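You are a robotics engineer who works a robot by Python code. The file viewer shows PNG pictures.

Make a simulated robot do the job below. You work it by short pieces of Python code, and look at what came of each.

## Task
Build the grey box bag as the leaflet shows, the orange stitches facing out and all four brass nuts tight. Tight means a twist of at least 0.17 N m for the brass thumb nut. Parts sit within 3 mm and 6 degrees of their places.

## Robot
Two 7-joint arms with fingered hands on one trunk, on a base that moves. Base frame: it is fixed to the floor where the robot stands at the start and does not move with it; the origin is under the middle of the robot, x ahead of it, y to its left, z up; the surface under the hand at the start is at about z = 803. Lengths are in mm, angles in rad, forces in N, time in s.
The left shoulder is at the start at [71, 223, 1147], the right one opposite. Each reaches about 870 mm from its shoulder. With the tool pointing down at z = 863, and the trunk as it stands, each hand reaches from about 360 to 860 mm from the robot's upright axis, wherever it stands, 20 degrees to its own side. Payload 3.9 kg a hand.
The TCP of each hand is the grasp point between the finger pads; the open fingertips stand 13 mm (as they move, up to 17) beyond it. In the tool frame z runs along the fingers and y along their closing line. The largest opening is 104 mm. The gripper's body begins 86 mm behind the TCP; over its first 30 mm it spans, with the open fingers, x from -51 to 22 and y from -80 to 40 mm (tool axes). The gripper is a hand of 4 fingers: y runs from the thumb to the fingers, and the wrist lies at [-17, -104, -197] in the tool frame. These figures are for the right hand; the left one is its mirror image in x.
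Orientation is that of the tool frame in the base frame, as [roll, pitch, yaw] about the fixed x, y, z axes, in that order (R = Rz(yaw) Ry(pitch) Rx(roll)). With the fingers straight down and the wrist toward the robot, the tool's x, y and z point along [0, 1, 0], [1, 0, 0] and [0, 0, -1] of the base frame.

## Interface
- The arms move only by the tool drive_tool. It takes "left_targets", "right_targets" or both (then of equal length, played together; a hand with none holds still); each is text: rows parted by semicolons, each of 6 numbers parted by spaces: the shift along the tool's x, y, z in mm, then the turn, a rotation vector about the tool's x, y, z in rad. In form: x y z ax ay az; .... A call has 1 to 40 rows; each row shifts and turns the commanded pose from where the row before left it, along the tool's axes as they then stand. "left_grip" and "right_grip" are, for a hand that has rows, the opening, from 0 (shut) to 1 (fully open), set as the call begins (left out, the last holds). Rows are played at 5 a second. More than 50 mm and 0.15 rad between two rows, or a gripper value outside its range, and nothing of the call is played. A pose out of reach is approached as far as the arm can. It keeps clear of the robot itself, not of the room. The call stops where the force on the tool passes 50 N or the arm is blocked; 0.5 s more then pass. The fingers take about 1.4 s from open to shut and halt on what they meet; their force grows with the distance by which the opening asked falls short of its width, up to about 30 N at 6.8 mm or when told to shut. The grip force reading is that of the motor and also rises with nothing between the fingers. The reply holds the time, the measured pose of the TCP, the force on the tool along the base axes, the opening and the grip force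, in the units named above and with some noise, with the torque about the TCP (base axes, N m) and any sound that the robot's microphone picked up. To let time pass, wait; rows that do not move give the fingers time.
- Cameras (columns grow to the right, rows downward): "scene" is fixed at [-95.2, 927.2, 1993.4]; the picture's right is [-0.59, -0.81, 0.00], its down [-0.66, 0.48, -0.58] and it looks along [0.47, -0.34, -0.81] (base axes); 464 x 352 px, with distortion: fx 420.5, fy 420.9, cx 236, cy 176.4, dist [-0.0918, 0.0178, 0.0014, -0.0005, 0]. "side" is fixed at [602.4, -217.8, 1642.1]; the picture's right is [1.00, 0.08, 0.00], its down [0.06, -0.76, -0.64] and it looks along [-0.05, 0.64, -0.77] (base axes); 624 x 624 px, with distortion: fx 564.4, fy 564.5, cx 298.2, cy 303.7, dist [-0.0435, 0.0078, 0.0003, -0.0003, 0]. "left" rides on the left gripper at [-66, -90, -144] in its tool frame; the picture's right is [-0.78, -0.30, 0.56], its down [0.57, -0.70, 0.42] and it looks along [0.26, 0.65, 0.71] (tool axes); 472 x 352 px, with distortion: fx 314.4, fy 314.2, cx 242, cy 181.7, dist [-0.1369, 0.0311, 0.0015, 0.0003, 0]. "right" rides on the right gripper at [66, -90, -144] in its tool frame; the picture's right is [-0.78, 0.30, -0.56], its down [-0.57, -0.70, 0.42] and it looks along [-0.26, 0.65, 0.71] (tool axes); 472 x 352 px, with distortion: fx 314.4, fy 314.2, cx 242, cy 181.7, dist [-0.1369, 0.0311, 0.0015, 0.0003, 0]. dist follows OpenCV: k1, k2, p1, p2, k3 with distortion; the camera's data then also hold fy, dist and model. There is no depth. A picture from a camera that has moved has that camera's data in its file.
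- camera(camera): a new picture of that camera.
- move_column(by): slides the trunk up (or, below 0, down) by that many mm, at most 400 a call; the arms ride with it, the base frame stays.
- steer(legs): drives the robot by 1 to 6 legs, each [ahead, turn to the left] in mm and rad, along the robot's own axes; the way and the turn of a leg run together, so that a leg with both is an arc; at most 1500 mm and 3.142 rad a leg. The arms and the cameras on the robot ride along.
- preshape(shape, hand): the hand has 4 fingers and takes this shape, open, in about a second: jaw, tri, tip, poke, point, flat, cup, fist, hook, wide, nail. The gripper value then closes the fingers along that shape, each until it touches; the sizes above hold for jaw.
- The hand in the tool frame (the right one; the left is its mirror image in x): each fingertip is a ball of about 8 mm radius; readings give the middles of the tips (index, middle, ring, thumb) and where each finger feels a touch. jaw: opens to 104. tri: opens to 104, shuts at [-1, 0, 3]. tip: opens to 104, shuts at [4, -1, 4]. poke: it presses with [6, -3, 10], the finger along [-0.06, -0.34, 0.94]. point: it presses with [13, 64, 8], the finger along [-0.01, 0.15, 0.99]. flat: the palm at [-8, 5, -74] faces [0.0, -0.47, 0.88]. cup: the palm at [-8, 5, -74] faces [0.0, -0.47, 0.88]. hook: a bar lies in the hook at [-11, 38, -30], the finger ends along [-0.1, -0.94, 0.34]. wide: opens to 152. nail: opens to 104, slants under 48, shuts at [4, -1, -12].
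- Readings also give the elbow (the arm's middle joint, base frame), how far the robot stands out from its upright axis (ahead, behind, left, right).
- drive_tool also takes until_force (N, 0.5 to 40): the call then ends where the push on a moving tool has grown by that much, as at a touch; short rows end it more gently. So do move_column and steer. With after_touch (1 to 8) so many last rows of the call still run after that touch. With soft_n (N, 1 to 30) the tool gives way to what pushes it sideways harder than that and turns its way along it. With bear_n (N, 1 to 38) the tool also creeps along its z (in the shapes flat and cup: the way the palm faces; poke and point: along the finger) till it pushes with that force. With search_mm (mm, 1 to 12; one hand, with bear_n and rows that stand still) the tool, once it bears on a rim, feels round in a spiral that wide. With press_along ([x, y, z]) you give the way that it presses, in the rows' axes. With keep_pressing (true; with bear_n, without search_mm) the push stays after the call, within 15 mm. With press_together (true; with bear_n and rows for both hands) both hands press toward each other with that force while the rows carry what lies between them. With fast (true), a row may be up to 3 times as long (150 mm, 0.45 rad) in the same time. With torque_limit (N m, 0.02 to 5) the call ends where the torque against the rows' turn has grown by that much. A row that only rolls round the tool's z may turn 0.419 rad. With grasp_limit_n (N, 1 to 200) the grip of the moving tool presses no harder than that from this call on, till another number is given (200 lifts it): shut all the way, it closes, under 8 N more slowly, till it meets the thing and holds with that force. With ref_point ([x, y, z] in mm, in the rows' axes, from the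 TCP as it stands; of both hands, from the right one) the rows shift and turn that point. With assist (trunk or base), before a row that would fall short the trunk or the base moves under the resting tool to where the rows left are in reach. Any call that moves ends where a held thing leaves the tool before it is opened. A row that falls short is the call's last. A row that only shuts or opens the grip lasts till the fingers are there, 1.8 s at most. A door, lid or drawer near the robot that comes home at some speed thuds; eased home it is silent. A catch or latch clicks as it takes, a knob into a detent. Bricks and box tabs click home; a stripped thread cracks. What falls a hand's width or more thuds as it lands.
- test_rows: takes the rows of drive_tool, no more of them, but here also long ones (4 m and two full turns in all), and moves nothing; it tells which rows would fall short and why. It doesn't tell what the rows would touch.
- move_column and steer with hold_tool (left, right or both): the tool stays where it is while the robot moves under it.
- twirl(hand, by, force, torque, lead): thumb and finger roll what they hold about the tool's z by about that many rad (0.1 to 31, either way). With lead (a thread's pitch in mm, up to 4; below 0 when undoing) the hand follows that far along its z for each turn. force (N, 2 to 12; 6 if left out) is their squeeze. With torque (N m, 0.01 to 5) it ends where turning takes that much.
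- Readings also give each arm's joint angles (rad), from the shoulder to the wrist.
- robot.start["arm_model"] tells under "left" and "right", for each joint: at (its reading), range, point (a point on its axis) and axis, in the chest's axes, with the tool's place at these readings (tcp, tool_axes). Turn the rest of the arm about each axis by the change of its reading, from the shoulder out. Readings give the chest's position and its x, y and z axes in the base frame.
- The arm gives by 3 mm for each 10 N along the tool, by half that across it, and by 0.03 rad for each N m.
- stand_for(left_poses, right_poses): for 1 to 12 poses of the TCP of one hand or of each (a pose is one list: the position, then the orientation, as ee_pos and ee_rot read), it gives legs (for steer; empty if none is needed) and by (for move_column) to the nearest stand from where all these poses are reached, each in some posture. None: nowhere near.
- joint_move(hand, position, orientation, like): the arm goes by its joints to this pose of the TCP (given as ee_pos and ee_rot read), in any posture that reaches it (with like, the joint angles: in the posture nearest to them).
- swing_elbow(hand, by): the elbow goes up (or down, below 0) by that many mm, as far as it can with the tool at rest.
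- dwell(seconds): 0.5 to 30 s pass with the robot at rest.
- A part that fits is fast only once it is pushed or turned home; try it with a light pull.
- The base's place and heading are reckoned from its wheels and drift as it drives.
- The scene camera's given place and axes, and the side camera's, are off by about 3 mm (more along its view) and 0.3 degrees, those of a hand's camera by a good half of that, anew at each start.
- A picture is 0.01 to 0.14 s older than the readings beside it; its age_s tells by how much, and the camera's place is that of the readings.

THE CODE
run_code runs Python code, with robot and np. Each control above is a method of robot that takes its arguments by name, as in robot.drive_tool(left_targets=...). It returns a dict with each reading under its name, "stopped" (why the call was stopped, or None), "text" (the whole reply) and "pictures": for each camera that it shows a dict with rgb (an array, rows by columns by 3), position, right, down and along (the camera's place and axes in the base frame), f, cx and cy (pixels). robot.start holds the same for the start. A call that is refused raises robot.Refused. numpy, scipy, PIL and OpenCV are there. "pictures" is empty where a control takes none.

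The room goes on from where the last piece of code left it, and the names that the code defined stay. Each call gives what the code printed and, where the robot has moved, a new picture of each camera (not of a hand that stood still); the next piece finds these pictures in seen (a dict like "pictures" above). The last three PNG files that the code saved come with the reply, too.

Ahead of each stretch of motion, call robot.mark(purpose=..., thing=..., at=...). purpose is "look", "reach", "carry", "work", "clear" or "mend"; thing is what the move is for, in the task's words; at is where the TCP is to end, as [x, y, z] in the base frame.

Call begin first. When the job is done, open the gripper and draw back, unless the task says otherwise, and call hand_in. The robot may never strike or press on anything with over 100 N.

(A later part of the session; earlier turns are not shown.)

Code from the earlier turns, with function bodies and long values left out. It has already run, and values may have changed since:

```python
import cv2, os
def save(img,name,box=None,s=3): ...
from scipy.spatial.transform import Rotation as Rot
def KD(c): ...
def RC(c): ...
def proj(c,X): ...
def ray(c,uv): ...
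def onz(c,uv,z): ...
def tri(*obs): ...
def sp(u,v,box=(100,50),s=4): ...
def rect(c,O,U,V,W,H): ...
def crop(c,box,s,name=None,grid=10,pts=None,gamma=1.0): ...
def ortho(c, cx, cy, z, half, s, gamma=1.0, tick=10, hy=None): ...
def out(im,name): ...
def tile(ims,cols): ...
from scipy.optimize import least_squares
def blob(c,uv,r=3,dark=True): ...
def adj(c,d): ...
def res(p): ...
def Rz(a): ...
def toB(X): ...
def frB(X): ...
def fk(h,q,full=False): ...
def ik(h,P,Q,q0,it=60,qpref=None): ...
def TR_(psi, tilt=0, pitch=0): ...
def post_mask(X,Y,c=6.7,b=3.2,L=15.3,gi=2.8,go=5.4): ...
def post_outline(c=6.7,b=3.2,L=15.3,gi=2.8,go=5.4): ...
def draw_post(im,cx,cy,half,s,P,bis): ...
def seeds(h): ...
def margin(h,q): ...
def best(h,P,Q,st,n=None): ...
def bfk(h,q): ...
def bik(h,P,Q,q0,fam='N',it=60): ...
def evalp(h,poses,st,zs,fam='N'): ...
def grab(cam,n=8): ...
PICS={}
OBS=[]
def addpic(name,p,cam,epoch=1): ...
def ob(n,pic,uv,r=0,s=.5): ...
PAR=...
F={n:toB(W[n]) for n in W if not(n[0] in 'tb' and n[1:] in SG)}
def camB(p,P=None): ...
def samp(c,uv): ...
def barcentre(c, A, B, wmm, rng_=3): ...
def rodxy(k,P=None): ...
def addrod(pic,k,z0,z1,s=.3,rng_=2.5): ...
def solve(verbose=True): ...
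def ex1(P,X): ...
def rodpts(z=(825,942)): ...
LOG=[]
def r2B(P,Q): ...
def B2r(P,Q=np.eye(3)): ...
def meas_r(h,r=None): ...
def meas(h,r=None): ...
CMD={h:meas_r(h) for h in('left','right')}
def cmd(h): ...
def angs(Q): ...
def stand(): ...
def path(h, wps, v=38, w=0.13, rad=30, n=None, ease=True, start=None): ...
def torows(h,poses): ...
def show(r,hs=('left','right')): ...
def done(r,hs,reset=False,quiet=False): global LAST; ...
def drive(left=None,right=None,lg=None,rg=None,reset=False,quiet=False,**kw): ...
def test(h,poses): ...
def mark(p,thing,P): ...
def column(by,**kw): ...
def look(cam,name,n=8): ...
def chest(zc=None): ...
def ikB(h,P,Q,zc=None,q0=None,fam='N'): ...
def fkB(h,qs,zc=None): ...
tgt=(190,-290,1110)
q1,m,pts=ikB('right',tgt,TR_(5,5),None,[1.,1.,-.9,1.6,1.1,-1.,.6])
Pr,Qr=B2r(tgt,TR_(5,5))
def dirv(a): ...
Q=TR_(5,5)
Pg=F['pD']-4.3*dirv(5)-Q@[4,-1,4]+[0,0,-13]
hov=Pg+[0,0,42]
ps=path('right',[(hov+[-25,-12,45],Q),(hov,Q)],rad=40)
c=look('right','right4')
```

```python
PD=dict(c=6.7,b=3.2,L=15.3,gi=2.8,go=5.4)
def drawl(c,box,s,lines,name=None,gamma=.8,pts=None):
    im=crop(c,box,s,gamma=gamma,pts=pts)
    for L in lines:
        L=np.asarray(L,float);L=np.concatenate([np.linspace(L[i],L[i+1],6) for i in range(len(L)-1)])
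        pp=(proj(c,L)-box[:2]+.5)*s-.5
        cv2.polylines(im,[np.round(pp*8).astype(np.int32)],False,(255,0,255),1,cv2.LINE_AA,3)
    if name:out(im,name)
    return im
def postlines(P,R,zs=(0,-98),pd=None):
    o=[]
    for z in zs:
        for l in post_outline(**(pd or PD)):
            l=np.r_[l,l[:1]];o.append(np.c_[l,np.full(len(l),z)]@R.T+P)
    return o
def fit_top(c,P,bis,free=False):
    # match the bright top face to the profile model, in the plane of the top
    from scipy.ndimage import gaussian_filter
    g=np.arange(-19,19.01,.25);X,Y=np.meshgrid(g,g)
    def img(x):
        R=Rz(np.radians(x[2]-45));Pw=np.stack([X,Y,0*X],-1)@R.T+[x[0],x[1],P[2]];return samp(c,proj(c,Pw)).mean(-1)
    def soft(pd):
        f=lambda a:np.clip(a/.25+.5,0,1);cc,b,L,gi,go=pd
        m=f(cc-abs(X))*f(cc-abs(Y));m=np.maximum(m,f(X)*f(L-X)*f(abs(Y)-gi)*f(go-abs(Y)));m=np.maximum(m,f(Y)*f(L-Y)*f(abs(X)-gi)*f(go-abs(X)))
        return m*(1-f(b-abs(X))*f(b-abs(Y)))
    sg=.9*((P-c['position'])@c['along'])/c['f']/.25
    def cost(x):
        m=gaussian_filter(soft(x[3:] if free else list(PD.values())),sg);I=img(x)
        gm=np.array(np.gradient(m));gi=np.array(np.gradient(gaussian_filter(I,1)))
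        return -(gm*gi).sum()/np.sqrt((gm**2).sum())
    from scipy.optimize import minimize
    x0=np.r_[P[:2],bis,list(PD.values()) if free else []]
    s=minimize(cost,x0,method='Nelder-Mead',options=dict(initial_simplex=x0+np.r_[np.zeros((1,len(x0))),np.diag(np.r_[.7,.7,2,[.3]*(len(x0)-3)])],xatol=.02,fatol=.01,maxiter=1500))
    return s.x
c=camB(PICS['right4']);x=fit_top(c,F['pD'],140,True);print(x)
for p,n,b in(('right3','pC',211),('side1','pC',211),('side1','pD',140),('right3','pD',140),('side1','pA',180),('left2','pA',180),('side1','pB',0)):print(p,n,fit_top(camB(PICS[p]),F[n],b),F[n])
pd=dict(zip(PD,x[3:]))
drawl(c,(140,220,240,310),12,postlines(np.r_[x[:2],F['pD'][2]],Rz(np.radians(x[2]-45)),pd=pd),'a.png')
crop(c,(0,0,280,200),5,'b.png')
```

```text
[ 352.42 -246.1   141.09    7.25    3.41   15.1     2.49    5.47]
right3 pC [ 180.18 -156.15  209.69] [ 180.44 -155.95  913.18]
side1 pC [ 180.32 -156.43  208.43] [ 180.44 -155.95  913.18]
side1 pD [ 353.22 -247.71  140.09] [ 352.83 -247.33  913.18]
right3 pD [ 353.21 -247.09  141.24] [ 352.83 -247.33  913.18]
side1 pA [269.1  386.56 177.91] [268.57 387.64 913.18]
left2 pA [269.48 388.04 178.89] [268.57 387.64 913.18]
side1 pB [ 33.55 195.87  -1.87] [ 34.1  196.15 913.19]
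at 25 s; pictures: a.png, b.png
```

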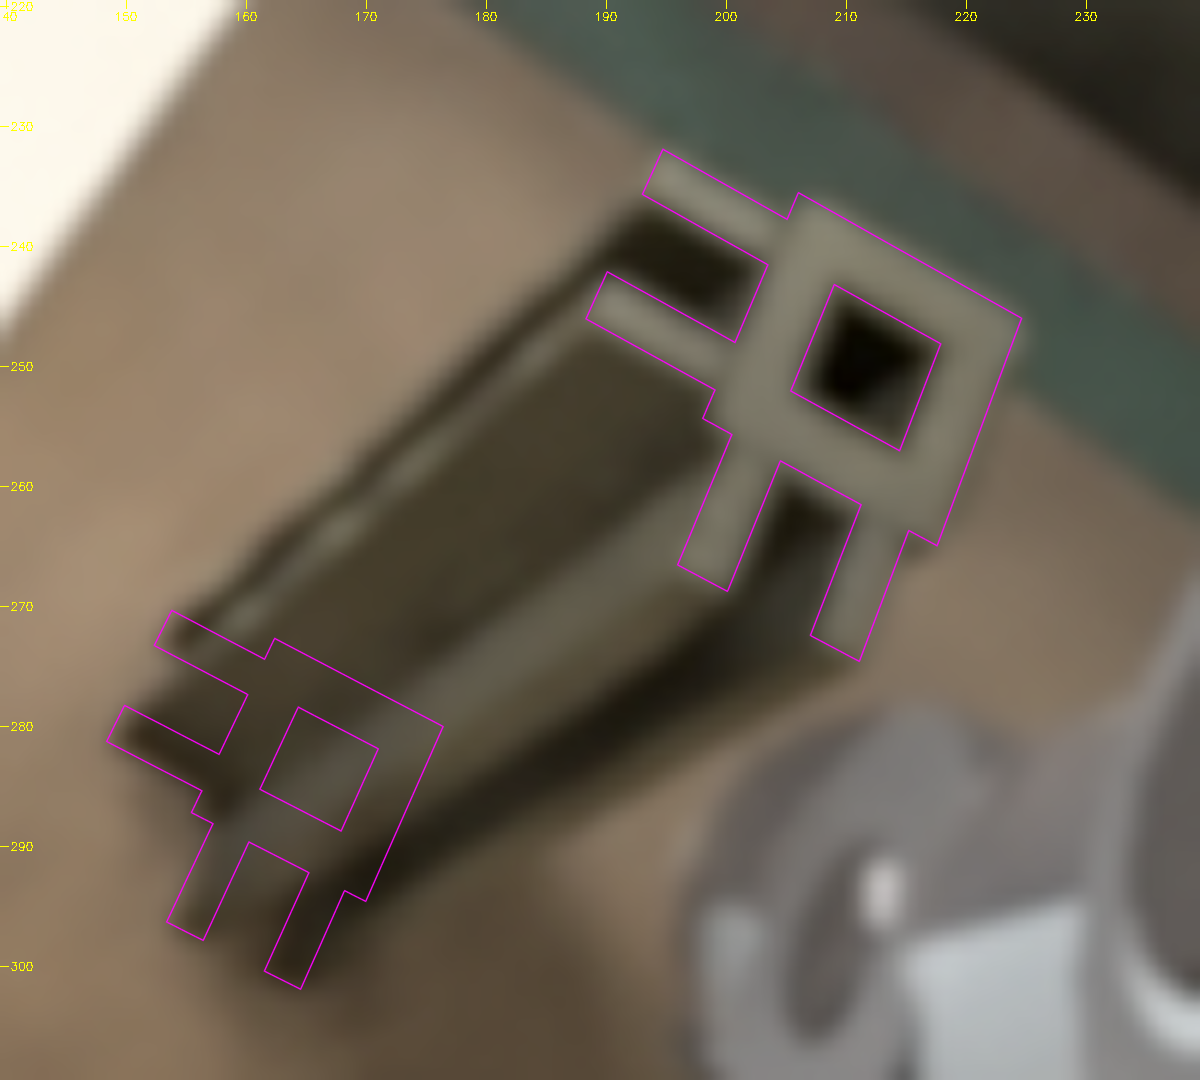

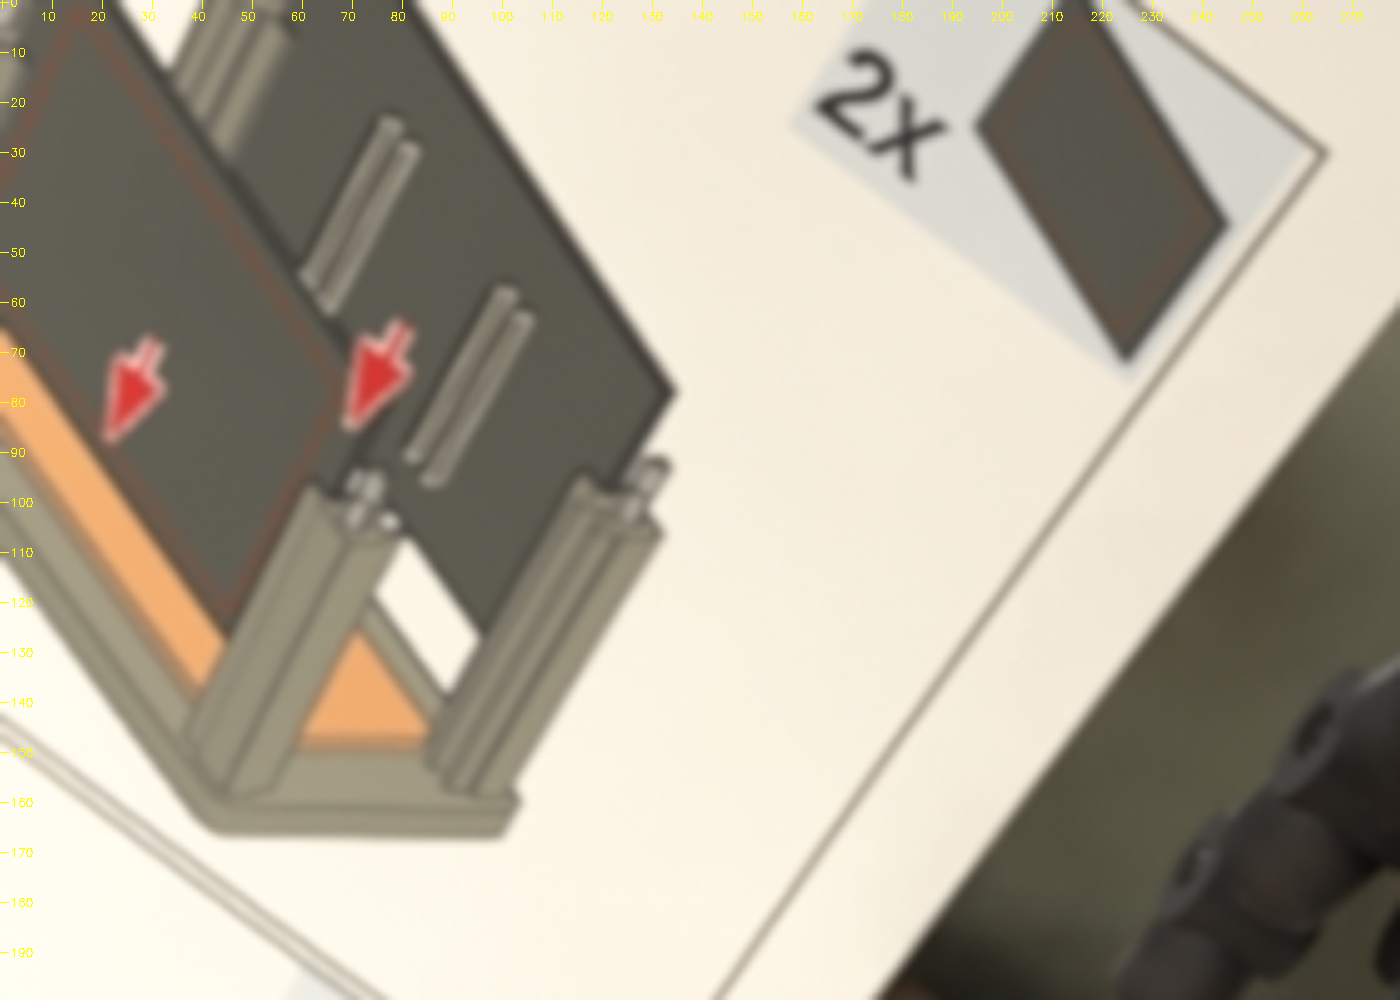

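```python
PD.update(c=7.1,b=3.45,L=15.05,gi=2.5,go=5.45)
MOUNT={}
for h,prs in(('right',[(PICS['right0'],robot.start),(PICS['right3'],LOG[2]),(PICS['right4'],LOG[3])]),('left',[(PICS['left0'],robot.start)])):
    o=[]
    for p,r_ in prs:
        P,Q=meas_r(h,r_);o.append(((p['position']-P)@Q,RC(p)@Q));print(h,o[-1][0],o[-1][1].ravel().round(3))
    M=np.mean([a[1] for a in o],0);u,_,vt=np.linalg.svd(M);MOUNT[h]=(np.mean([a[0] for a in o],0),u@vt)
Sx=np.diag([-1,1,1.]);MOUNT['left']=(MOUNT['right'][0]@Sx,np.diag([1,-1,-1.])@(-MOUNT['right'][1]@Sx));print(MOUNT)
def camT(p,P=None):
    # the hand camera in its tool frame
    P=P or PAR;c=dict(p);pos,M=MOUNT[p['cam']];d=P[p['cam']]
    c['position']=pos+d[:3]@M;c['right'],c['down'],c['along']=Rot.from_rotvec(d[3:]).as_matrix().T@M;return c
from scipy.ndimage import gaussian_filter1d
def tipcircle(p,T,a0,a1,R=8):
    c=camT(p);uv=proj(c,T);rp=R*c['f']/((T-c['position'])@c['along']);pts=[]
    for a in np.radians(np.arange(a0,a1,8)):
        d=np.array([np.cos(a),np.sin(a)]);s=np.arange(rp-5,rp+5,.1);g=np.linalg.norm(gaussian_filter1d(samp(c,uv+s[:,None]*d),6,axis=0,order=1),axis=1);pts.append(uv+s[g.argmax()]*d)
    pts=np.array(pts);s=least_squares(lambda x:np.linalg.norm(pts-x[:2],axis=1)-x[2],np.r_[uv,rp],loss='soft_l1',f_scale=.3)
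    return uv,rp,s.x,np.abs(s.fun).mean()
print(tipcircle(PICS['right4'],np.array([9.5,29.8,4.5]),30,215))
print(tipcircle(PICS['right3'],np.array([11.8,57.8,3.1]),30,215))
print(tipcircle(PICS['right0'],np.array([12.4,59.4,2.9]),60,215))
print(tipcircle(PICS['left2'],np.array([-12,59.2,2.6]),-35,120))
ims=[]
for p,T in(('right4',[9.5,29.8,4.5]),('right3',[11.8,57.8,3.1]),('left2',[-12,59.2,2.6])):
    c=camT(PICS[p]);T=np.array(T);d=T-c['position'];d/=np.linalg.norm(d);e1=np.cross(d,[1,0,0]);e1/=np.linalg.norm(e1);e2=np.cross(d,e1);a=np.linspace(0,6.284,30)[:,None]
    u,v=proj(c,T).astype(int);ims.append(drawl(c,(u-22,v-22,u+22,v+22),10,[T+8*(np.cos(a)*e1+np.sin(a)*e2)]))
out(tile(ims,3),'a.png')
```

```text
right [  65.37  -90.74 -144.38] [-0.78  0.3  -0.56 -0.57 -0.7   0.42 -0.26  0.65  0.71]
right [  66.33  -91.29 -143.47] [-0.78  0.29 -0.56 -0.57 -0.7   0.42 -0.27  0.65  0.71]
right [  65.33  -91.73 -142.71] [-0.78  0.3  -0.56 -0.57 -0.7   0.42 -0.26  0.65  0.71]
left [ -66.78  -88.88 -143.74] [-0.78 -0.3   0.56  0.57 -0.7   0.42  0.26  0.65  0.71]
{'right': (array([  65.68,  -91.25, -143.52]), array([[-0.78,  0.3 , -0.56],
       [-0.57, -0.7 ,  0.42],
       [-0.26,  0.65,  0.71]])), 'left': (array([ -65.68,  -91.25, -143.52]), array([[-0.78, -0.3 ,  0.56],
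       [ 0.57, -0.7 ,  0.42],
       [ 0.26,  0.65,  0.71]]))}
(array([235.59, 196.9 ]), np.float64(12.693966827164882), array([233.93, 197.51,  10.53]), np.float64(0.6186718514196036))
(array([246.65, 164.21]), np.float64(11.714212376322324), array([244.89, 162.96,  11.78]), np.float64(0.377840345162562))
(array([246.81, 162.01]), np.float64(11.674166786459628), array([244.41, 163.41,  11.29]), np.float64(0.24537630096647903))
(array([235.87, 161.6 ]), np.float64(11.672444468185695), array([237.77, 166.66,  10.69]), np.float64(0.35474897537078204))
at 25 s; pictures: a.png
```

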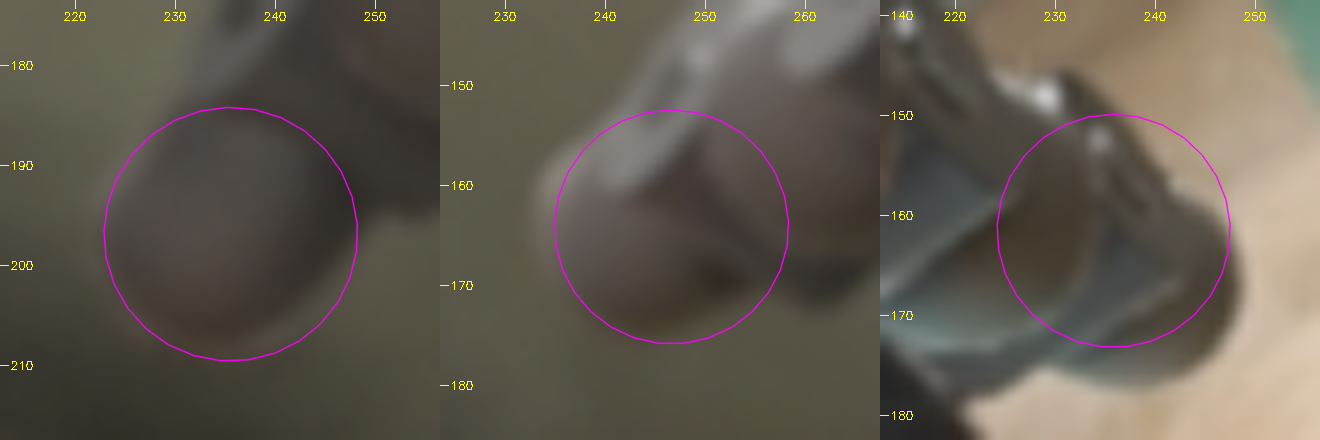

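```python
np.set_printoptions(precision=4)
for r_ in LOG:
    print(r_['time'],list(r_['pictures']),r_['left_ee_pos'],r_['left_ee_rot'],[ (k,v['position'],v['along']) for k,v in r_['pictures'].items() if k in('left','right')])
for k in('left','right'):
    p=robot.camera(camera=k)['pictures'][k];print(k,p['position'],p['along'],p['right'])
print({k:(v['position'],v['along']) for k,v in seen.items()})
print(PICS['right4']['position'],PICS['right4']['along'])
print({k:v for k,v in PAR.items() if k[:2]=='n:'})
np.set_printoptions(precision=2)
```

```text
17.3 [] [310.9, 809.7, 1213.7] [-3.139, 0.002, 1.819] []
18.2 [] [310.4, 807.9, 1214.9] [-3.141, 0.001, 1.819] []
22.4 [] [310.6, 807.9, 1215.0] [-3.141, 0.001, 1.819] []
24.6 [] [310.6, 808.0, 1214.9] [-3.141, 0.001, 1.821] []
left [ 240.8  722.5 1359.2] [ 0.5614  0.4169 -0.715 ] [-0.0958 -0.8254 -0.5564]
right [ 748.3  289.8 1092. ] [ 0.6778  0.0394 -0.7343] [ 0.5666 -0.6645  0.4874]
{'scene': (array([ -95.2,  927.2, 1993.4]), array([ 0.4705, -0.3405, -0.8141])), 'right': (array([ 748.3,  289.8, 1092. ]), array([ 0.6778,  0.0394, -0.7343])), 'left': (array([ 240.8,  722.5, 1359.2]), array([ 0.5614,  0.4169, -0.715 ])), 'side': (array([ 602.4, -217.8, 1642.1]), array([-0.0509,  0.6397, -0.7669]))}
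[ 748.3  289.8 1092. ] [ 0.6778  0.0394 -0.7342]
{'n:left0': array([ 0.0337,  0.0493, -0.1417,  0.0001,  0.0002,  0.0001]), 'n:left2': array([-0.0405,  0.0039,  0.1109, -0.0001, -0.0002,  0.0002]), 'n:right0': array([-0.0339, -0.0322,  0.18  ,  0.    , -0.0002, -0.0002]), 'n:right2': array([ 0.1324, -0.1212,  0.0174, -0.0003, -0.0004, -0.0001]), 'n:right3': array([-0.091 ,  0.1173, -0.2246,  0.0001,  0.0004, -0.0001])}
at 25 s; pictures: none, as the robot has not moved
```

```python
MOUNT['right']=(np.array([66.,-90,-144]),MOUNT['right'][1]);MOUNT['left']=(np.array([-66.,-90,-144]),MOUNT['left'][1])
TIPOBS=[('right4',[9.5,29.8,4.5],(235.2,196.3)),('right0',[12.4,59.4,2.9],(245,163)),('left2',[-12,59.2,2.6],(237,165.3))]
def ex2(P,X): return np.concatenate([(proj(camT(PICS[p],P),T)-uv)/.9 for p,T,uv in TIPOBS])
EXTRA=[ex1,ex2]
def obpost(n,pic,bis):
    c=camB(PICS[pic]);x=fit_top(c,F[n],bis);OBS[:]=[o for o in OBS if not(o[0]==n and o[1]==pic)];OBS.append((n,pic,proj(c,np.r_[x[:2],F[n][2]]),.25));return x
for p,n,b in(('right4','pD',141),('right3','pC',211),('side0','pC',211),('side0','pD',140),('right3','pD',140),('side0','pA',180),('left2','pA',180),('side0','pB',0)):print(p,n,obpost(n,p,b))
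solve();print(F['pD'],PAR['n:right4'])
def tcpof(p):
    # the TCP pose in the bag frame that belongs to a hand picture
    cb,ct=camB(p),camT(p);Q=RC(cb).T@RC(ct);return cb['position']-Q@ct['position'],Q
OFF={'left':np.zeros(3),'right':np.zeros(3)}
def setoff(p):
    h=p['cam'];P,Q=tcpof(p);OFF[h]=P-cmd(h)[0];print(h,'tcp',P,angs(Q),'off',OFF[h],'ee',meas(h)[0]-cmd(h)[0])
setoff(PICS['right4'])
def pinch(h,bore,gdir,depth=13):
    # gdir: direction (deg) from the bore to the groove that a finger sits in; returns the pinch's middle
    return np.array(bore)+3.75*dirv(gdir)+[0,0,-depth]
x=fit_top(camB(PICS['right4']),F['pD'],141);print(x)
MID={'right':np.array([4,-1,3.3]),'left':np.array([-4,-1,3.3])}
Q=TR_(6-12.9,4);Pg=pinch('right',np.r_[x[:2],F['pD'][2]],186)-Q@MID['right']
print(Pg)
ps=path('right',[(Pg-OFF['right']+[0,0,24],Q),(Pg-OFF['right'],Q)],v=14,w=.08,rad=8);test('right',ps)
drive(right=ps,rg=.40)
c=look('right','right5');setoff(PICS['right5'])
drawl(c,(150,170,310,330),7,postlines(np.r_[x[:2],F['pD'][2]],Rz(np.radians(x[2]-45))),'a.png')
```

```text
right4 pD [ 352.43 -246.08  141.14]
right3 pC [ 180.26 -156.21  209.38]
side0 pC [ 180.56 -156.55  207.91]
side0 pD [ 353.25 -247.71  140.04]
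right3 pD [ 353.18 -247.07  141.27]
side0 pA [269.14 386.52 177.53]
left2 pA [269.45 388.05 178.95]
side0 pB [ 33.63 195.96  -2.39]
rms 0.44 ab [52.76 87.79] G1 [447.43 418.49  15.58] sd [0.91 0.95 0.16]
scene [ 0.69  0.16  1.26  0.    0.07 -0.25] [2.55 2.5  2.28 0.1  0.11 0.14]
side [-0.97 -1.31 -2.19 -0.08 -0.01  0.16] [1.91 1.7  1.45 0.1  0.12 0.1 ]
left [-0.88 -0.03  0.24 -0.14  0.01 -0.01] [0.74 0.74 1.28 0.12 0.12 0.11]
right [ 1.24  1.47  0.34 -0.06  0.09  0.23] [0.61 0.59 1.27 0.11 0.12 0.11]
[ 352.74 -246.83  913.66] [ 0.19 -0.18  0.12 -0.   -0.   -0.  ]
right tcp [ 349.55 -250.3   942.88] [4.95 4.98 0.04] off [-1.4   1.43 -2.93] ee [ 0.14  2.37 -1.71]
[ 352.72 -246.81  141.09]
[ 349.47 -251.51  903.67]
every row is in reach
right fingertips at the last pose, as now bent (base frame): [[882.0, 284.0, 902.0], [853.0, 255.0, 951.0], [852.0, 235.0, 958.0], [821.0, 264.0, 904.0]]
R t 26.5 P [ 351.5 -253.5  905.7] ang [-6.97  4.13  0.03] dP [ 0.6 -0.6 -0.9] dR [ 0.13  0.02 -0.07] F [ 1.  -0.9 -0.6] M [-0.    0.02 -0.01] w 41.1 g 0.0 
   q [1.094, 0.576, -1.138, 0.888, 0.888, -0.799, 0.824] elb [ -96. -346. 1160.] tips [[9.6, 27.9, 3.9], [-11.2, -3.0, -46.2], [-30.0, -6.8, -53.7], [-0.5, -29.3, 3.2]]
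   >> right joints allow a turn about the tool's z of: [0.698, -0.349]
right tcp [ 348.97 -254.54  906.31] [-7.09  4.12 -0.05] off [-1.91 -1.6  -0.29] ee [ 0.62 -0.59 -0.9 ]
at 27 s; pictures: scene, right, side, a.png
```

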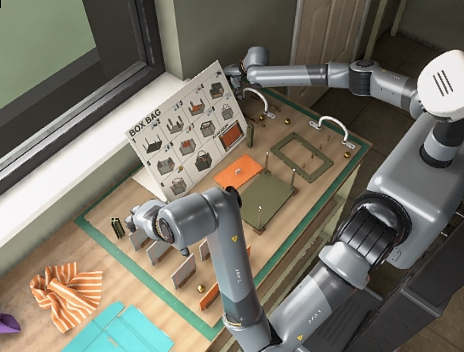

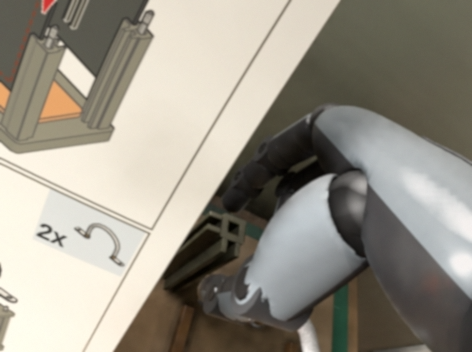

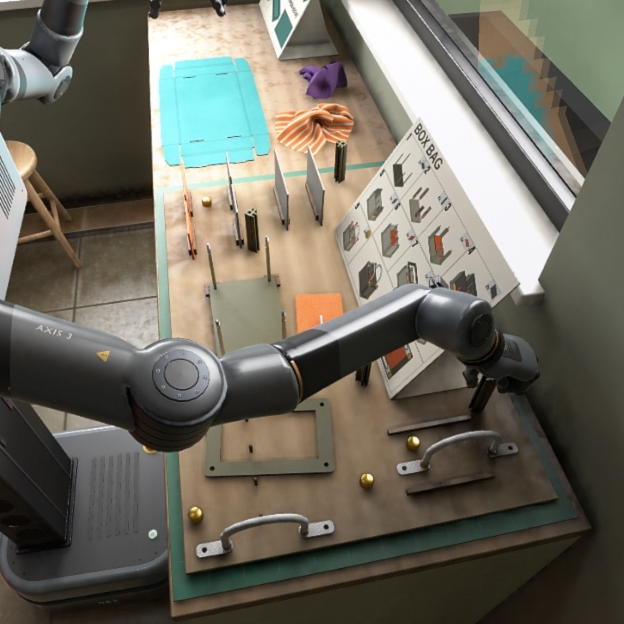

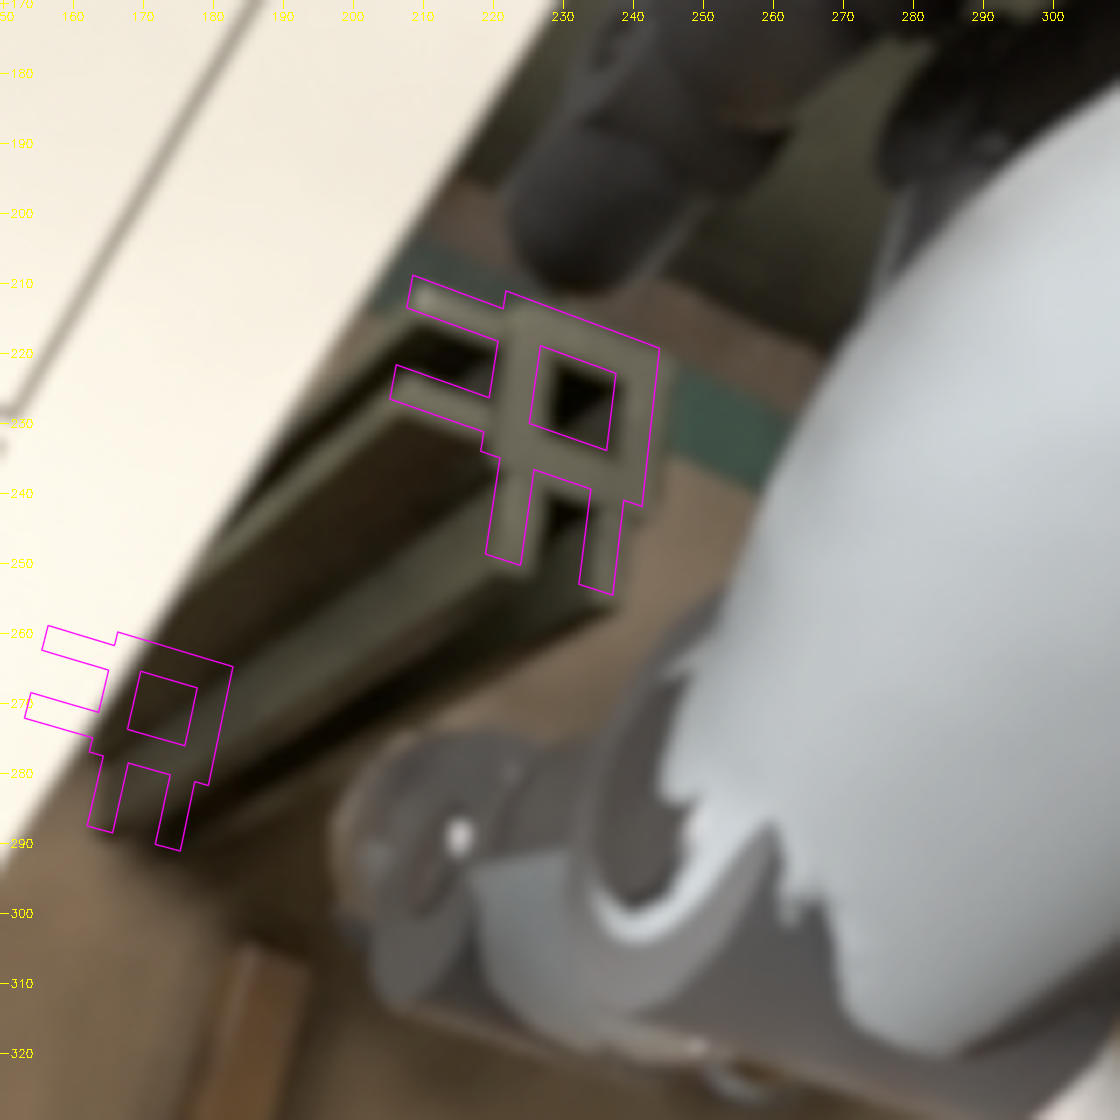

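```python
def nudge(h,d,Q=None):
    P,Q0=cmd(h);return (P+d,Q0 if Q is None else Q)
c=camB(PICS['right5']);x=fit_top(c,F['pD']+[-.5,-1,0],141);print(x)
P,Q=tcpof(PICS['right5'])
d=pinch('right',np.r_[x[:2],F['pD'][2]],186)-Q@MID['right']-P;print(d)
d[2]=-2
p1=nudge('right',d)
drive(right=[p1],quiet=True)
drive(right=[p1],rg=0,grasp_limit_n=20)
c=look('right','right6');setoff(PICS['right6'])
x6=fit_top(c,np.r_[x[:2],F['pD'][2]],141);print(x6)
drawl(c,(150,170,310,330),7,postlines(np.r_[x6[:2],F['pD'][2]],Rz(np.radians(x6[2]-45))),'a.png')
```

```text
[ 352.29 -247.61  140.91]
[ 0.06  2.21 -2.64]
R t 28.8 P [ 350.1 -251.3  904.3] ang [-6.98  4.24 -0.09] dP [-0.8 -0.6 -0.3] dR [ 0.23 -0.12 -0.08] F [0.6 0.3 1.1] M [ 0.03 -0.01  0.04] w 15.4 g 16.2 
   q [1.096, 0.565, -1.14, 0.874, 0.89, -0.796, 0.822] elb [ -94. -344. 1156.] tips [[7.8, 8.5, 3.2], [-11.0, -2.5, -50.4], [-30.1, -6.8, -58.9], [-2.1, -17.0, 2.1]]
   >> left_mean force: [-0.15, -0.14, 0.16]
   >> right_mean force: [0.16, 0.14, -0.06]
   >> right_touch: [[6.0, 3.8, 2.8], -, -, [-2.4, -16.6, 0.3]]
   >> right joints allow a turn about the tool's z of: [0.698, -0.349]
right tcp [ 351.7  -253.63  903.48] [-7.01  4.16  0.01] off [ 0.77 -2.9  -1.13] ee [-0.79 -0.56 -0.3 ]
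[ 352.6  -248.28  136.74]
at 29 s; pictures: scene, right, side, a.png
```

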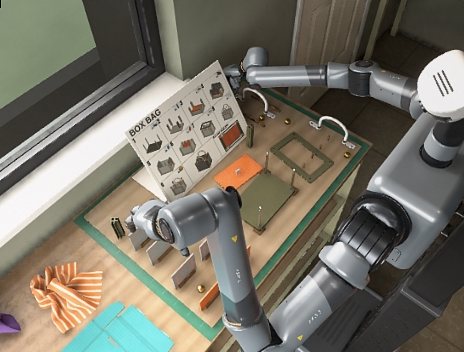

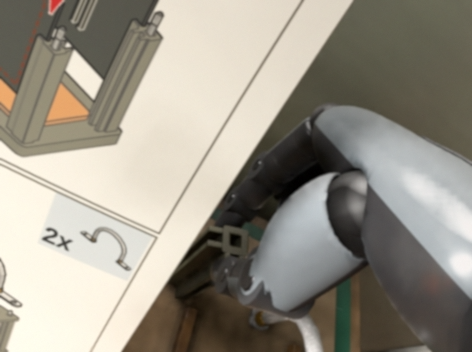

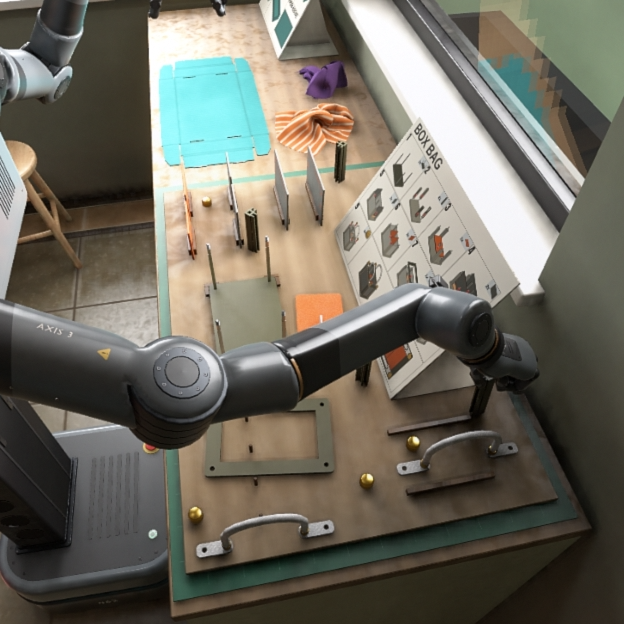

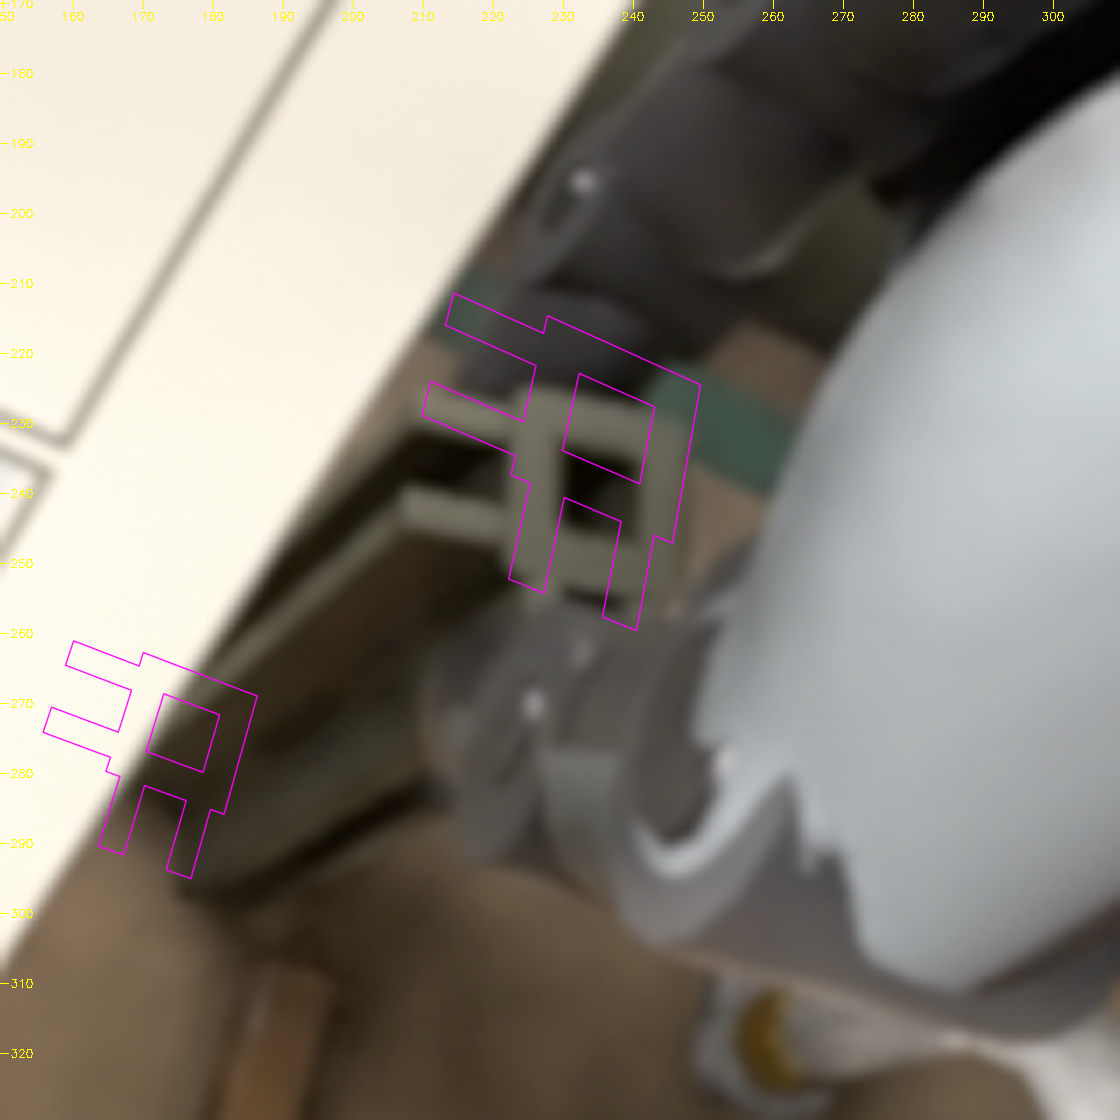

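```python
c=camB(PICS['right6']);P0=onz(c,(236,240),F['pD'][2]);x6=fit_top(c,P0,150);print(x6)
ct=camT(PICS['right6'])
P,Q=tcpof(PICS['right6']);print('bore in tool',(np.r_[x6[:2],F['pD'][2]]-P)@Q)
a=drawl(c,(155,195,275,315),8,postlines(np.r_[x6[:2],F['pD'][2]],Rz(np.radians(x6[2]-45))),gamma=.5)
b=crop(ct,(155,195,275,315),8,gamma=.5,pts=[[7.8,8.5,3.2],[-2.1,-17,2.1],[6,3.8,2.8]])
out(tile([a,b],2),'a.png')
cs=look('side','side6')
out(tile([crop(camB(PICS['side1']),(450,340,530,425),9,gamma=.6),crop(cs,(450,340,530,425),9,gamma=.6)],2),'b.png')
```

```text
[ 346.97 -248.23  148.38]
bore in tool [ 5.5  -5.35 -9.81]
at 29 s; pictures: a.png, b.png
```

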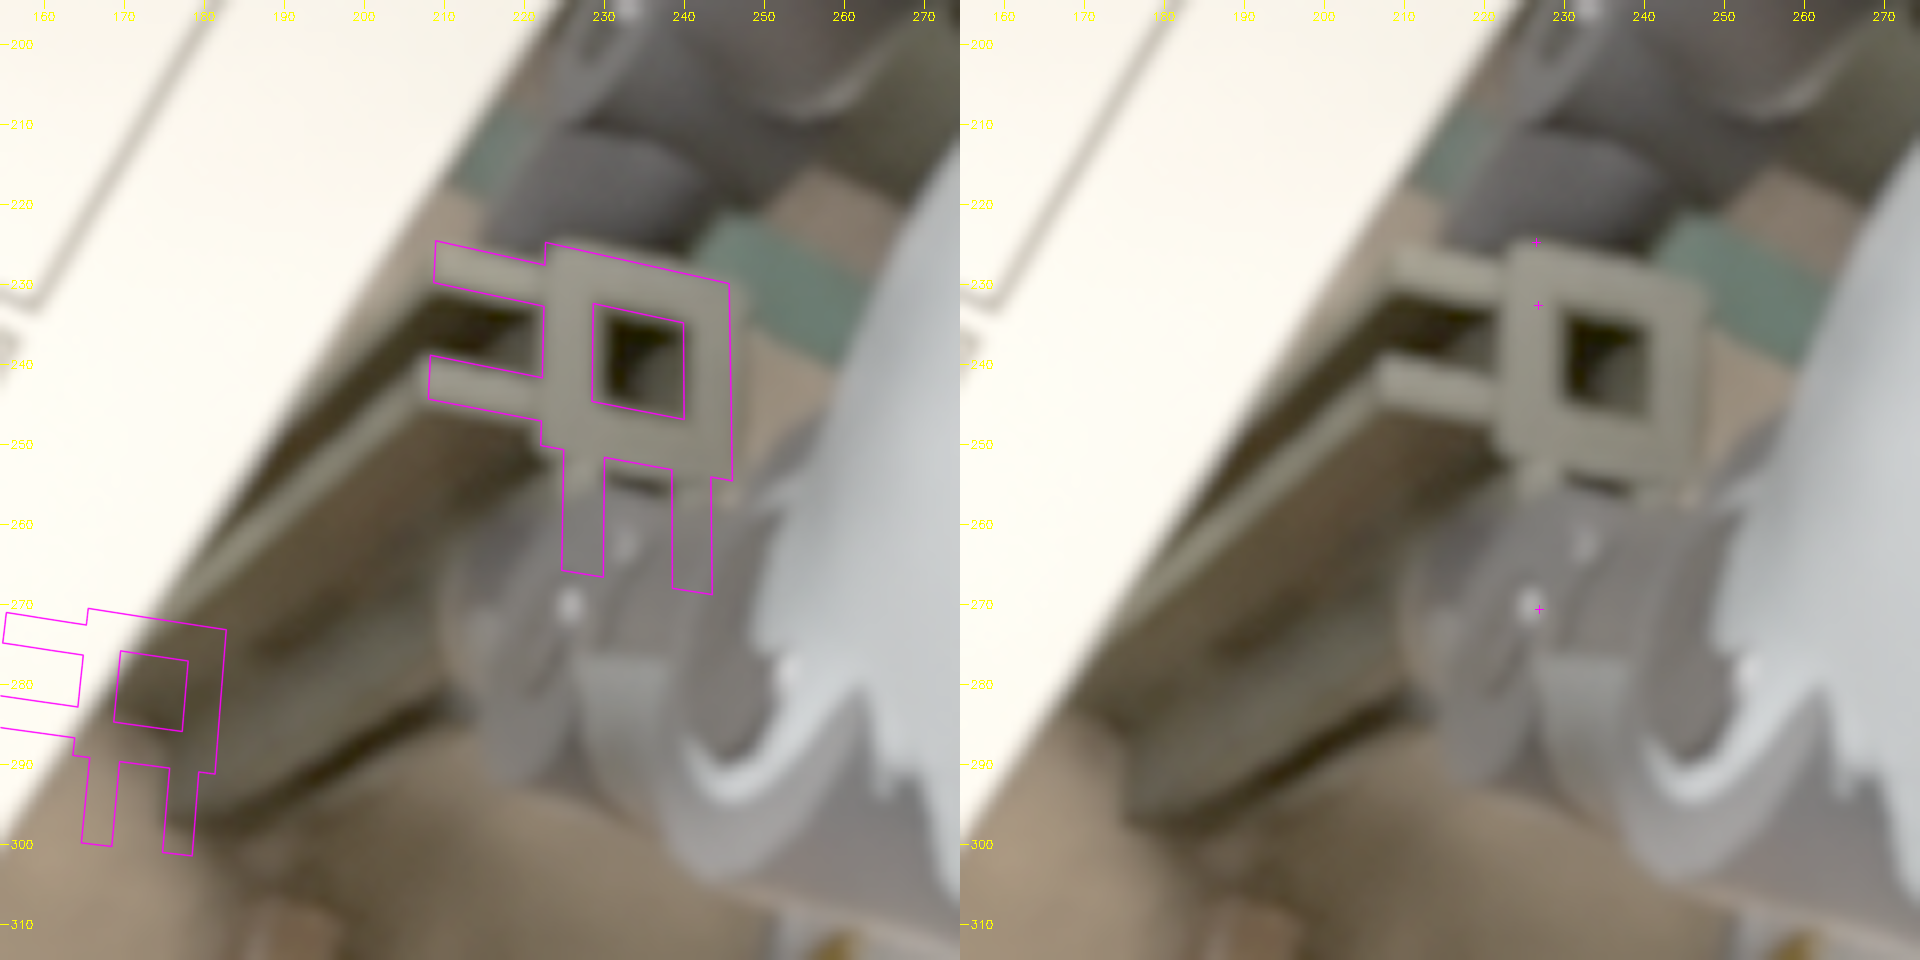

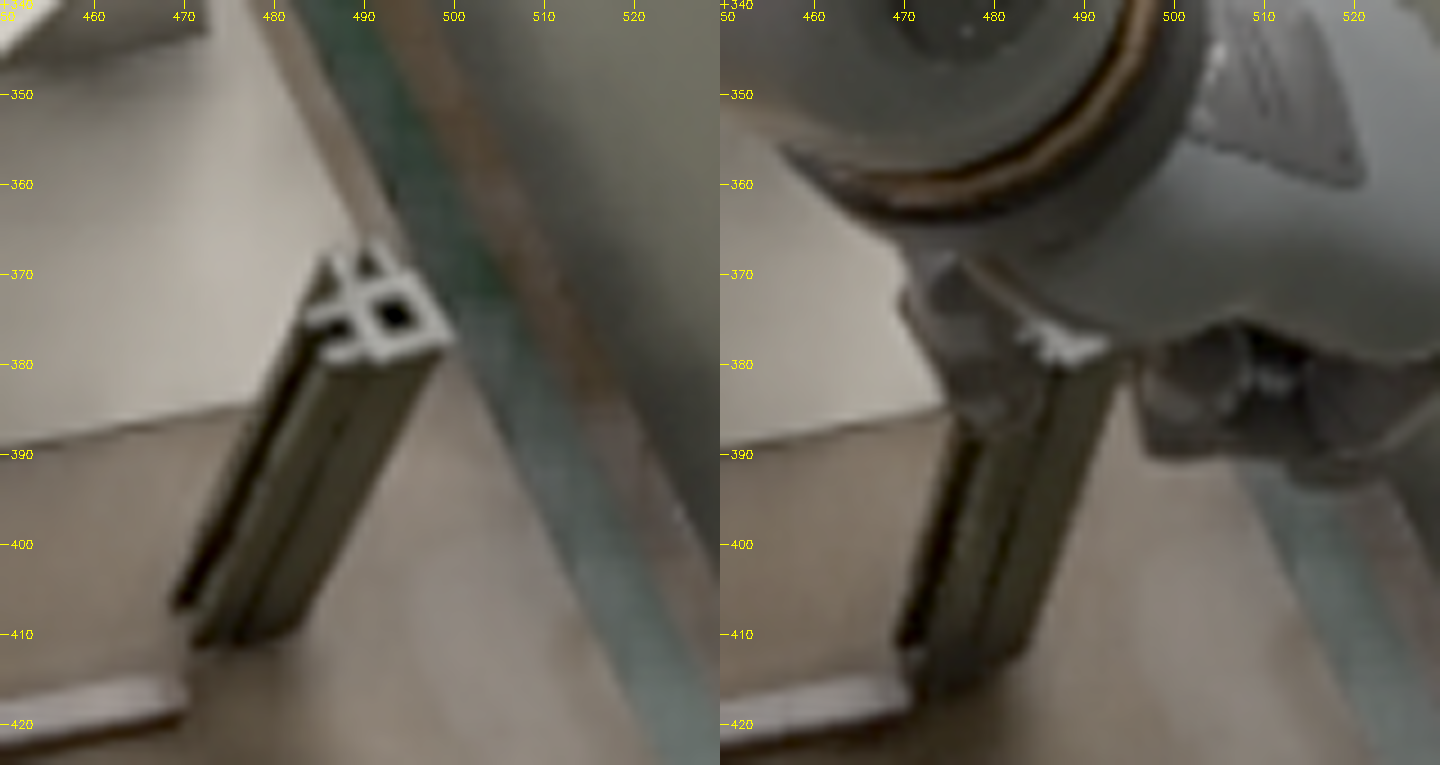

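```python
def prism_edges(poly,z0,z1):
    E=[];n=len(poly)
    for i in range(n):
        a,b=poly[i],poly[(i+1)%n]
        E+=[(np.r_[a,z0],np.r_[b,z0]),(np.r_[a,z1],np.r_[b,z1]),(np.r_[a,z0],np.r_[a,z1])]
    return E
def post_model(H=97.5):
    c,b,L,gi,go=PD.values();o=post_outline(**PD)
    B=[((-c,-c,-H),(c,c,0))]+[((0,min(s*gi,s*go),-H),(L,max(s*gi,s*go),0)) for s in(1,-1)]+[((min(s*gi,s*go),0,-H),(max(s*gi,s*go),L,0)) for s in(1,-1)]
    E=prism_edges(o[0],-H,0)+[(np.r_[o[1][i],0],np.r_[o[1][(i+1)%4],0]) for i in range(4)]
    return dict(B=np.array(B,float),E=E)
def hits(B,O_,X):
    # does the way from points X to the eye O_ pass through a box?
    d=O_-X;d/=np.linalg.norm(d,axis=1)[:,None];d[np.abs(d)<1e-9]=1e-9;h=np.zeros(len(X),bool)
    for lo,hi in B:
        t1=(lo+.02-X)/d;t2=(hi-.02-X)/d;a=np.minimum(t1,t2).max(1);b=np.maximum(t1,t2).min(1);h|=(b>np.maximum(a,0))
    return h
def vis(M,c,P,R,step=1.5,mask=None,sil=False):
    Xs=[];Ts=[]
    for a,b in M['E']:
        L=np.linalg.norm(b-a);n=max(1,int(L/step));t=(np.arange(n)+.5)/n;Xs.append(a+t[:,None]*(b-a));Ts.append(np.tile((b-a)/L,(n,1)))
    X=np.concatenate(Xs);T=np.concatenate(Ts);O_=(c['position']-P)@R
    ok=~hits(M['B'],O_,X) if len(M['B']) else np.ones(len(X),bool)
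    if sil:
        d=O_-X;d/=np.linalg.norm(d,axis=1)[:,None];n=np.cross(d,T);n/=np.linalg.norm(n,axis=1)[:,None]
        ok&=hits(M['B'],O_,X+.15*n-300*d)!=hits(M['B'],O_,X-.15*n-300*d)
    Xw=X@R.T+P;uv=proj(c,Xw);hh,ww=c['rgb'].shape[:2];ok&=(uv[:,0]>3)&(uv[:,0]<ww-4)&(uv[:,1]>3)&(uv[:,1]<hh-4)&((Xw-c['position'])@c['along']>20)
    if mask is not None: ok&=mask(uv,X)
    return X[ok],T[ok]
def inpoly(poly):
    pl=np.array(poly,np.float32);return lambda uv:np.array([cv2.pointPolygonTest(pl,(float(u),float(v)),False)>=0 for u,v in uv])
def edgesearch(c,uv,n,rng_,gmin=1.5):
    s=np.arange(-rng_-2,rng_+2.01,.2);pr=samp(c,uv[:,None]+s[None,:,None]*n[:,None])
    g=np.linalg.norm(gaussian_filter1d(pr,3,axis=1,order=1),axis=2)*5
    pk=np.zeros_like(g,bool);pk[:,1:-1]=(g[:,1:-1]>=g[:,:-2])&(g[:,1:-1]>g[:,2:]);pk&=np.abs(s)<=rng_
    sc_=np.where(pk,np.sqrt(g)*np.exp(-.5*(s/(rng_*.7))**2),0);i=sc_.argmax(1).clip(1,len(s)-2);k=np.arange(len(uv))
    a,b,d=g[k,i-1],g[k,i],g[k,i+1];off=s[i]+.2*np.clip(.5*(a-d)/np.minimum(a-2*b+d,-1e-6),-1,1)
    return off,np.where((sc_.max(1)>0)&(b>gmin),np.minimum(1,b/6),0)
def fit_model(M,views,P,R,prior=(3,3,3,.1,.1,.1),rngs=(4,3,2,1.5,1.5),step=1.5,quiet=False):
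    # views: (camera, mask, silhouette only, weight)
    P0,R0=np.array(P,float),R;x=np.zeros(6);pose=lambda x:(P0+x[:3],Rot.from_rotvec(x[3:]).as_matrix()@R0)
    for rg in rngs:
        P,R=pose(x);D=[]
        for c,mask,sil,wt in views:
            X,T=vis(M,c,P,R,step,mask,sil);uv=proj(c,X@R.T+P);t=proj(c,(X+.3*T)@R.T+P)-uv;ln=np.linalg.norm(t,axis=1);t/=ln[:,None];n=np.c_[-t[:,1],t[:,0]]
            off,w=edgesearch(c,uv,n,rg);D.append((c,X,uv+off[:,None]*n,n,w*wt))
        def res(x):
            P,R=pose(x);return np.concatenate([((proj(c,X@R.T+P)-q)*n).sum(1)*w for c,X,q,n,w in D]+[2*x/np.array(prior)])
        s=least_squares(res,x,loss='cauchy',f_scale=.6,x_scale=[1,1,1,.02,.02,.02]);x=s.x
    if not quiet:
        P,R=pose(x);print('fit dx',x[:3],'drot',np.degrees(x[3:]),'med',[round(float(np.median(np.abs(((proj(c,X@R.T+P)-q)*n).sum(1))[w>0])),2) for c,X,q,n,w in D],'sd',np.sqrt(np.diag(np.linalg.inv(s.jac.T@s.jac)))*[1,1,1,57,57,57])
    return pose(x)
def ovl(c,box,s,items,gamma=.7,pts=None,step=1.):
    im=crop(c,box,s,gamma=gamma,pts=pts)
    for k,(M,P,R) in enumerate(items):
        X,T=vis(M,c,P,R,step)
        if len(X):
            for p in (proj(c,X@R.T+P)-box[:2]+.5)*s-.5: cv2.circle(im,(int(round(p[0])),int(round(p[1]))),1,[(255,0,255),(0,255,255),(255,255,0)][k%3],-1)
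    return im
def around(c,X,m=12):
    uv=proj(c,np.array(X)).reshape(-1,2);hh,ww=c['rgb'].shape[:2]
    return (max(0,int(uv[:,0].min()-m)),max(0,int(uv[:,1].min()-m)),min(ww,int(uv[:,0].max()+m)),min(hh,int(uv[:,1].max()+m)))
def pnp(M_pts,c,P,R,prior=(3,3,1,.2,.2,.2)):
    f=lambda x:np.concatenate([proj(cc,Rot.from_rotvec(x[3:]).as_matrix()@R@np.array(X,float)+P+x[:3])-uv for cc,X,uv in M_pts]+[x/np.array(prior)])
    s=least_squares(f,np.zeros(6));return P+s.x[:3],Rot.from_rotvec(s.x[3:]).as_matrix()@R
PM=post_model()
c=camB(PICS['right6']);cs=camB(PICS['side6'])
P,R=pnp([(c,(0,0,0),(234.7,239.7)),(c,(15,5.45,0),(207.7,244.3)),(c,(-5.45,15,-97.5),(185,298)),(c,(5.45,15,-97.5),(174.5,296.5)),(cs,(-7.1,-7.1,-97.5),(483.6,412.5)),(cs,(-7.1,-7.1,0),(494,378))],c,np.r_[x6[:2],914],Rz(np.radians(x6[2]-45)))
mh=inpoly([(165,284),(206,222),(250,222),(248,253),(222,251),(208,265),(208,290),(170,305)]);ms=inpoly([(465,388),(484,389),(485,375),(497,375),(490,420),(465,420)])
P,R=fit_model(PM,[(c,lambda uv,X:mh(uv),False,1),(cs,lambda uv,X:ms(uv),True,1)],P,R,rngs=(2,1.5,1.5))
print(P,np.degrees(Rot.from_matrix(R).as_euler('xyz')),'bottom',P+R@[0,0,-97.5])
out(tile([ovl(c,(155,205,265,315),8,[(PM,P,R)],.5),ovl(cs,(455,360,510,425),13,[(PM,P,R)],.5,step=2)],2),'a.png')
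```

```text
fit dx [-1.55  1.23  3.47] drot [-0.66  0.22  2.09] med [0.33, 0.23] sd [0.35 0.24 0.6  0.16 0.24 0.65]
[ 344.87 -247.07  917.66] [ -1.79   4.37 102.7 ] bottom [ 349.48 -253.65  820.49]
at 29 s; pictures: a.png
```

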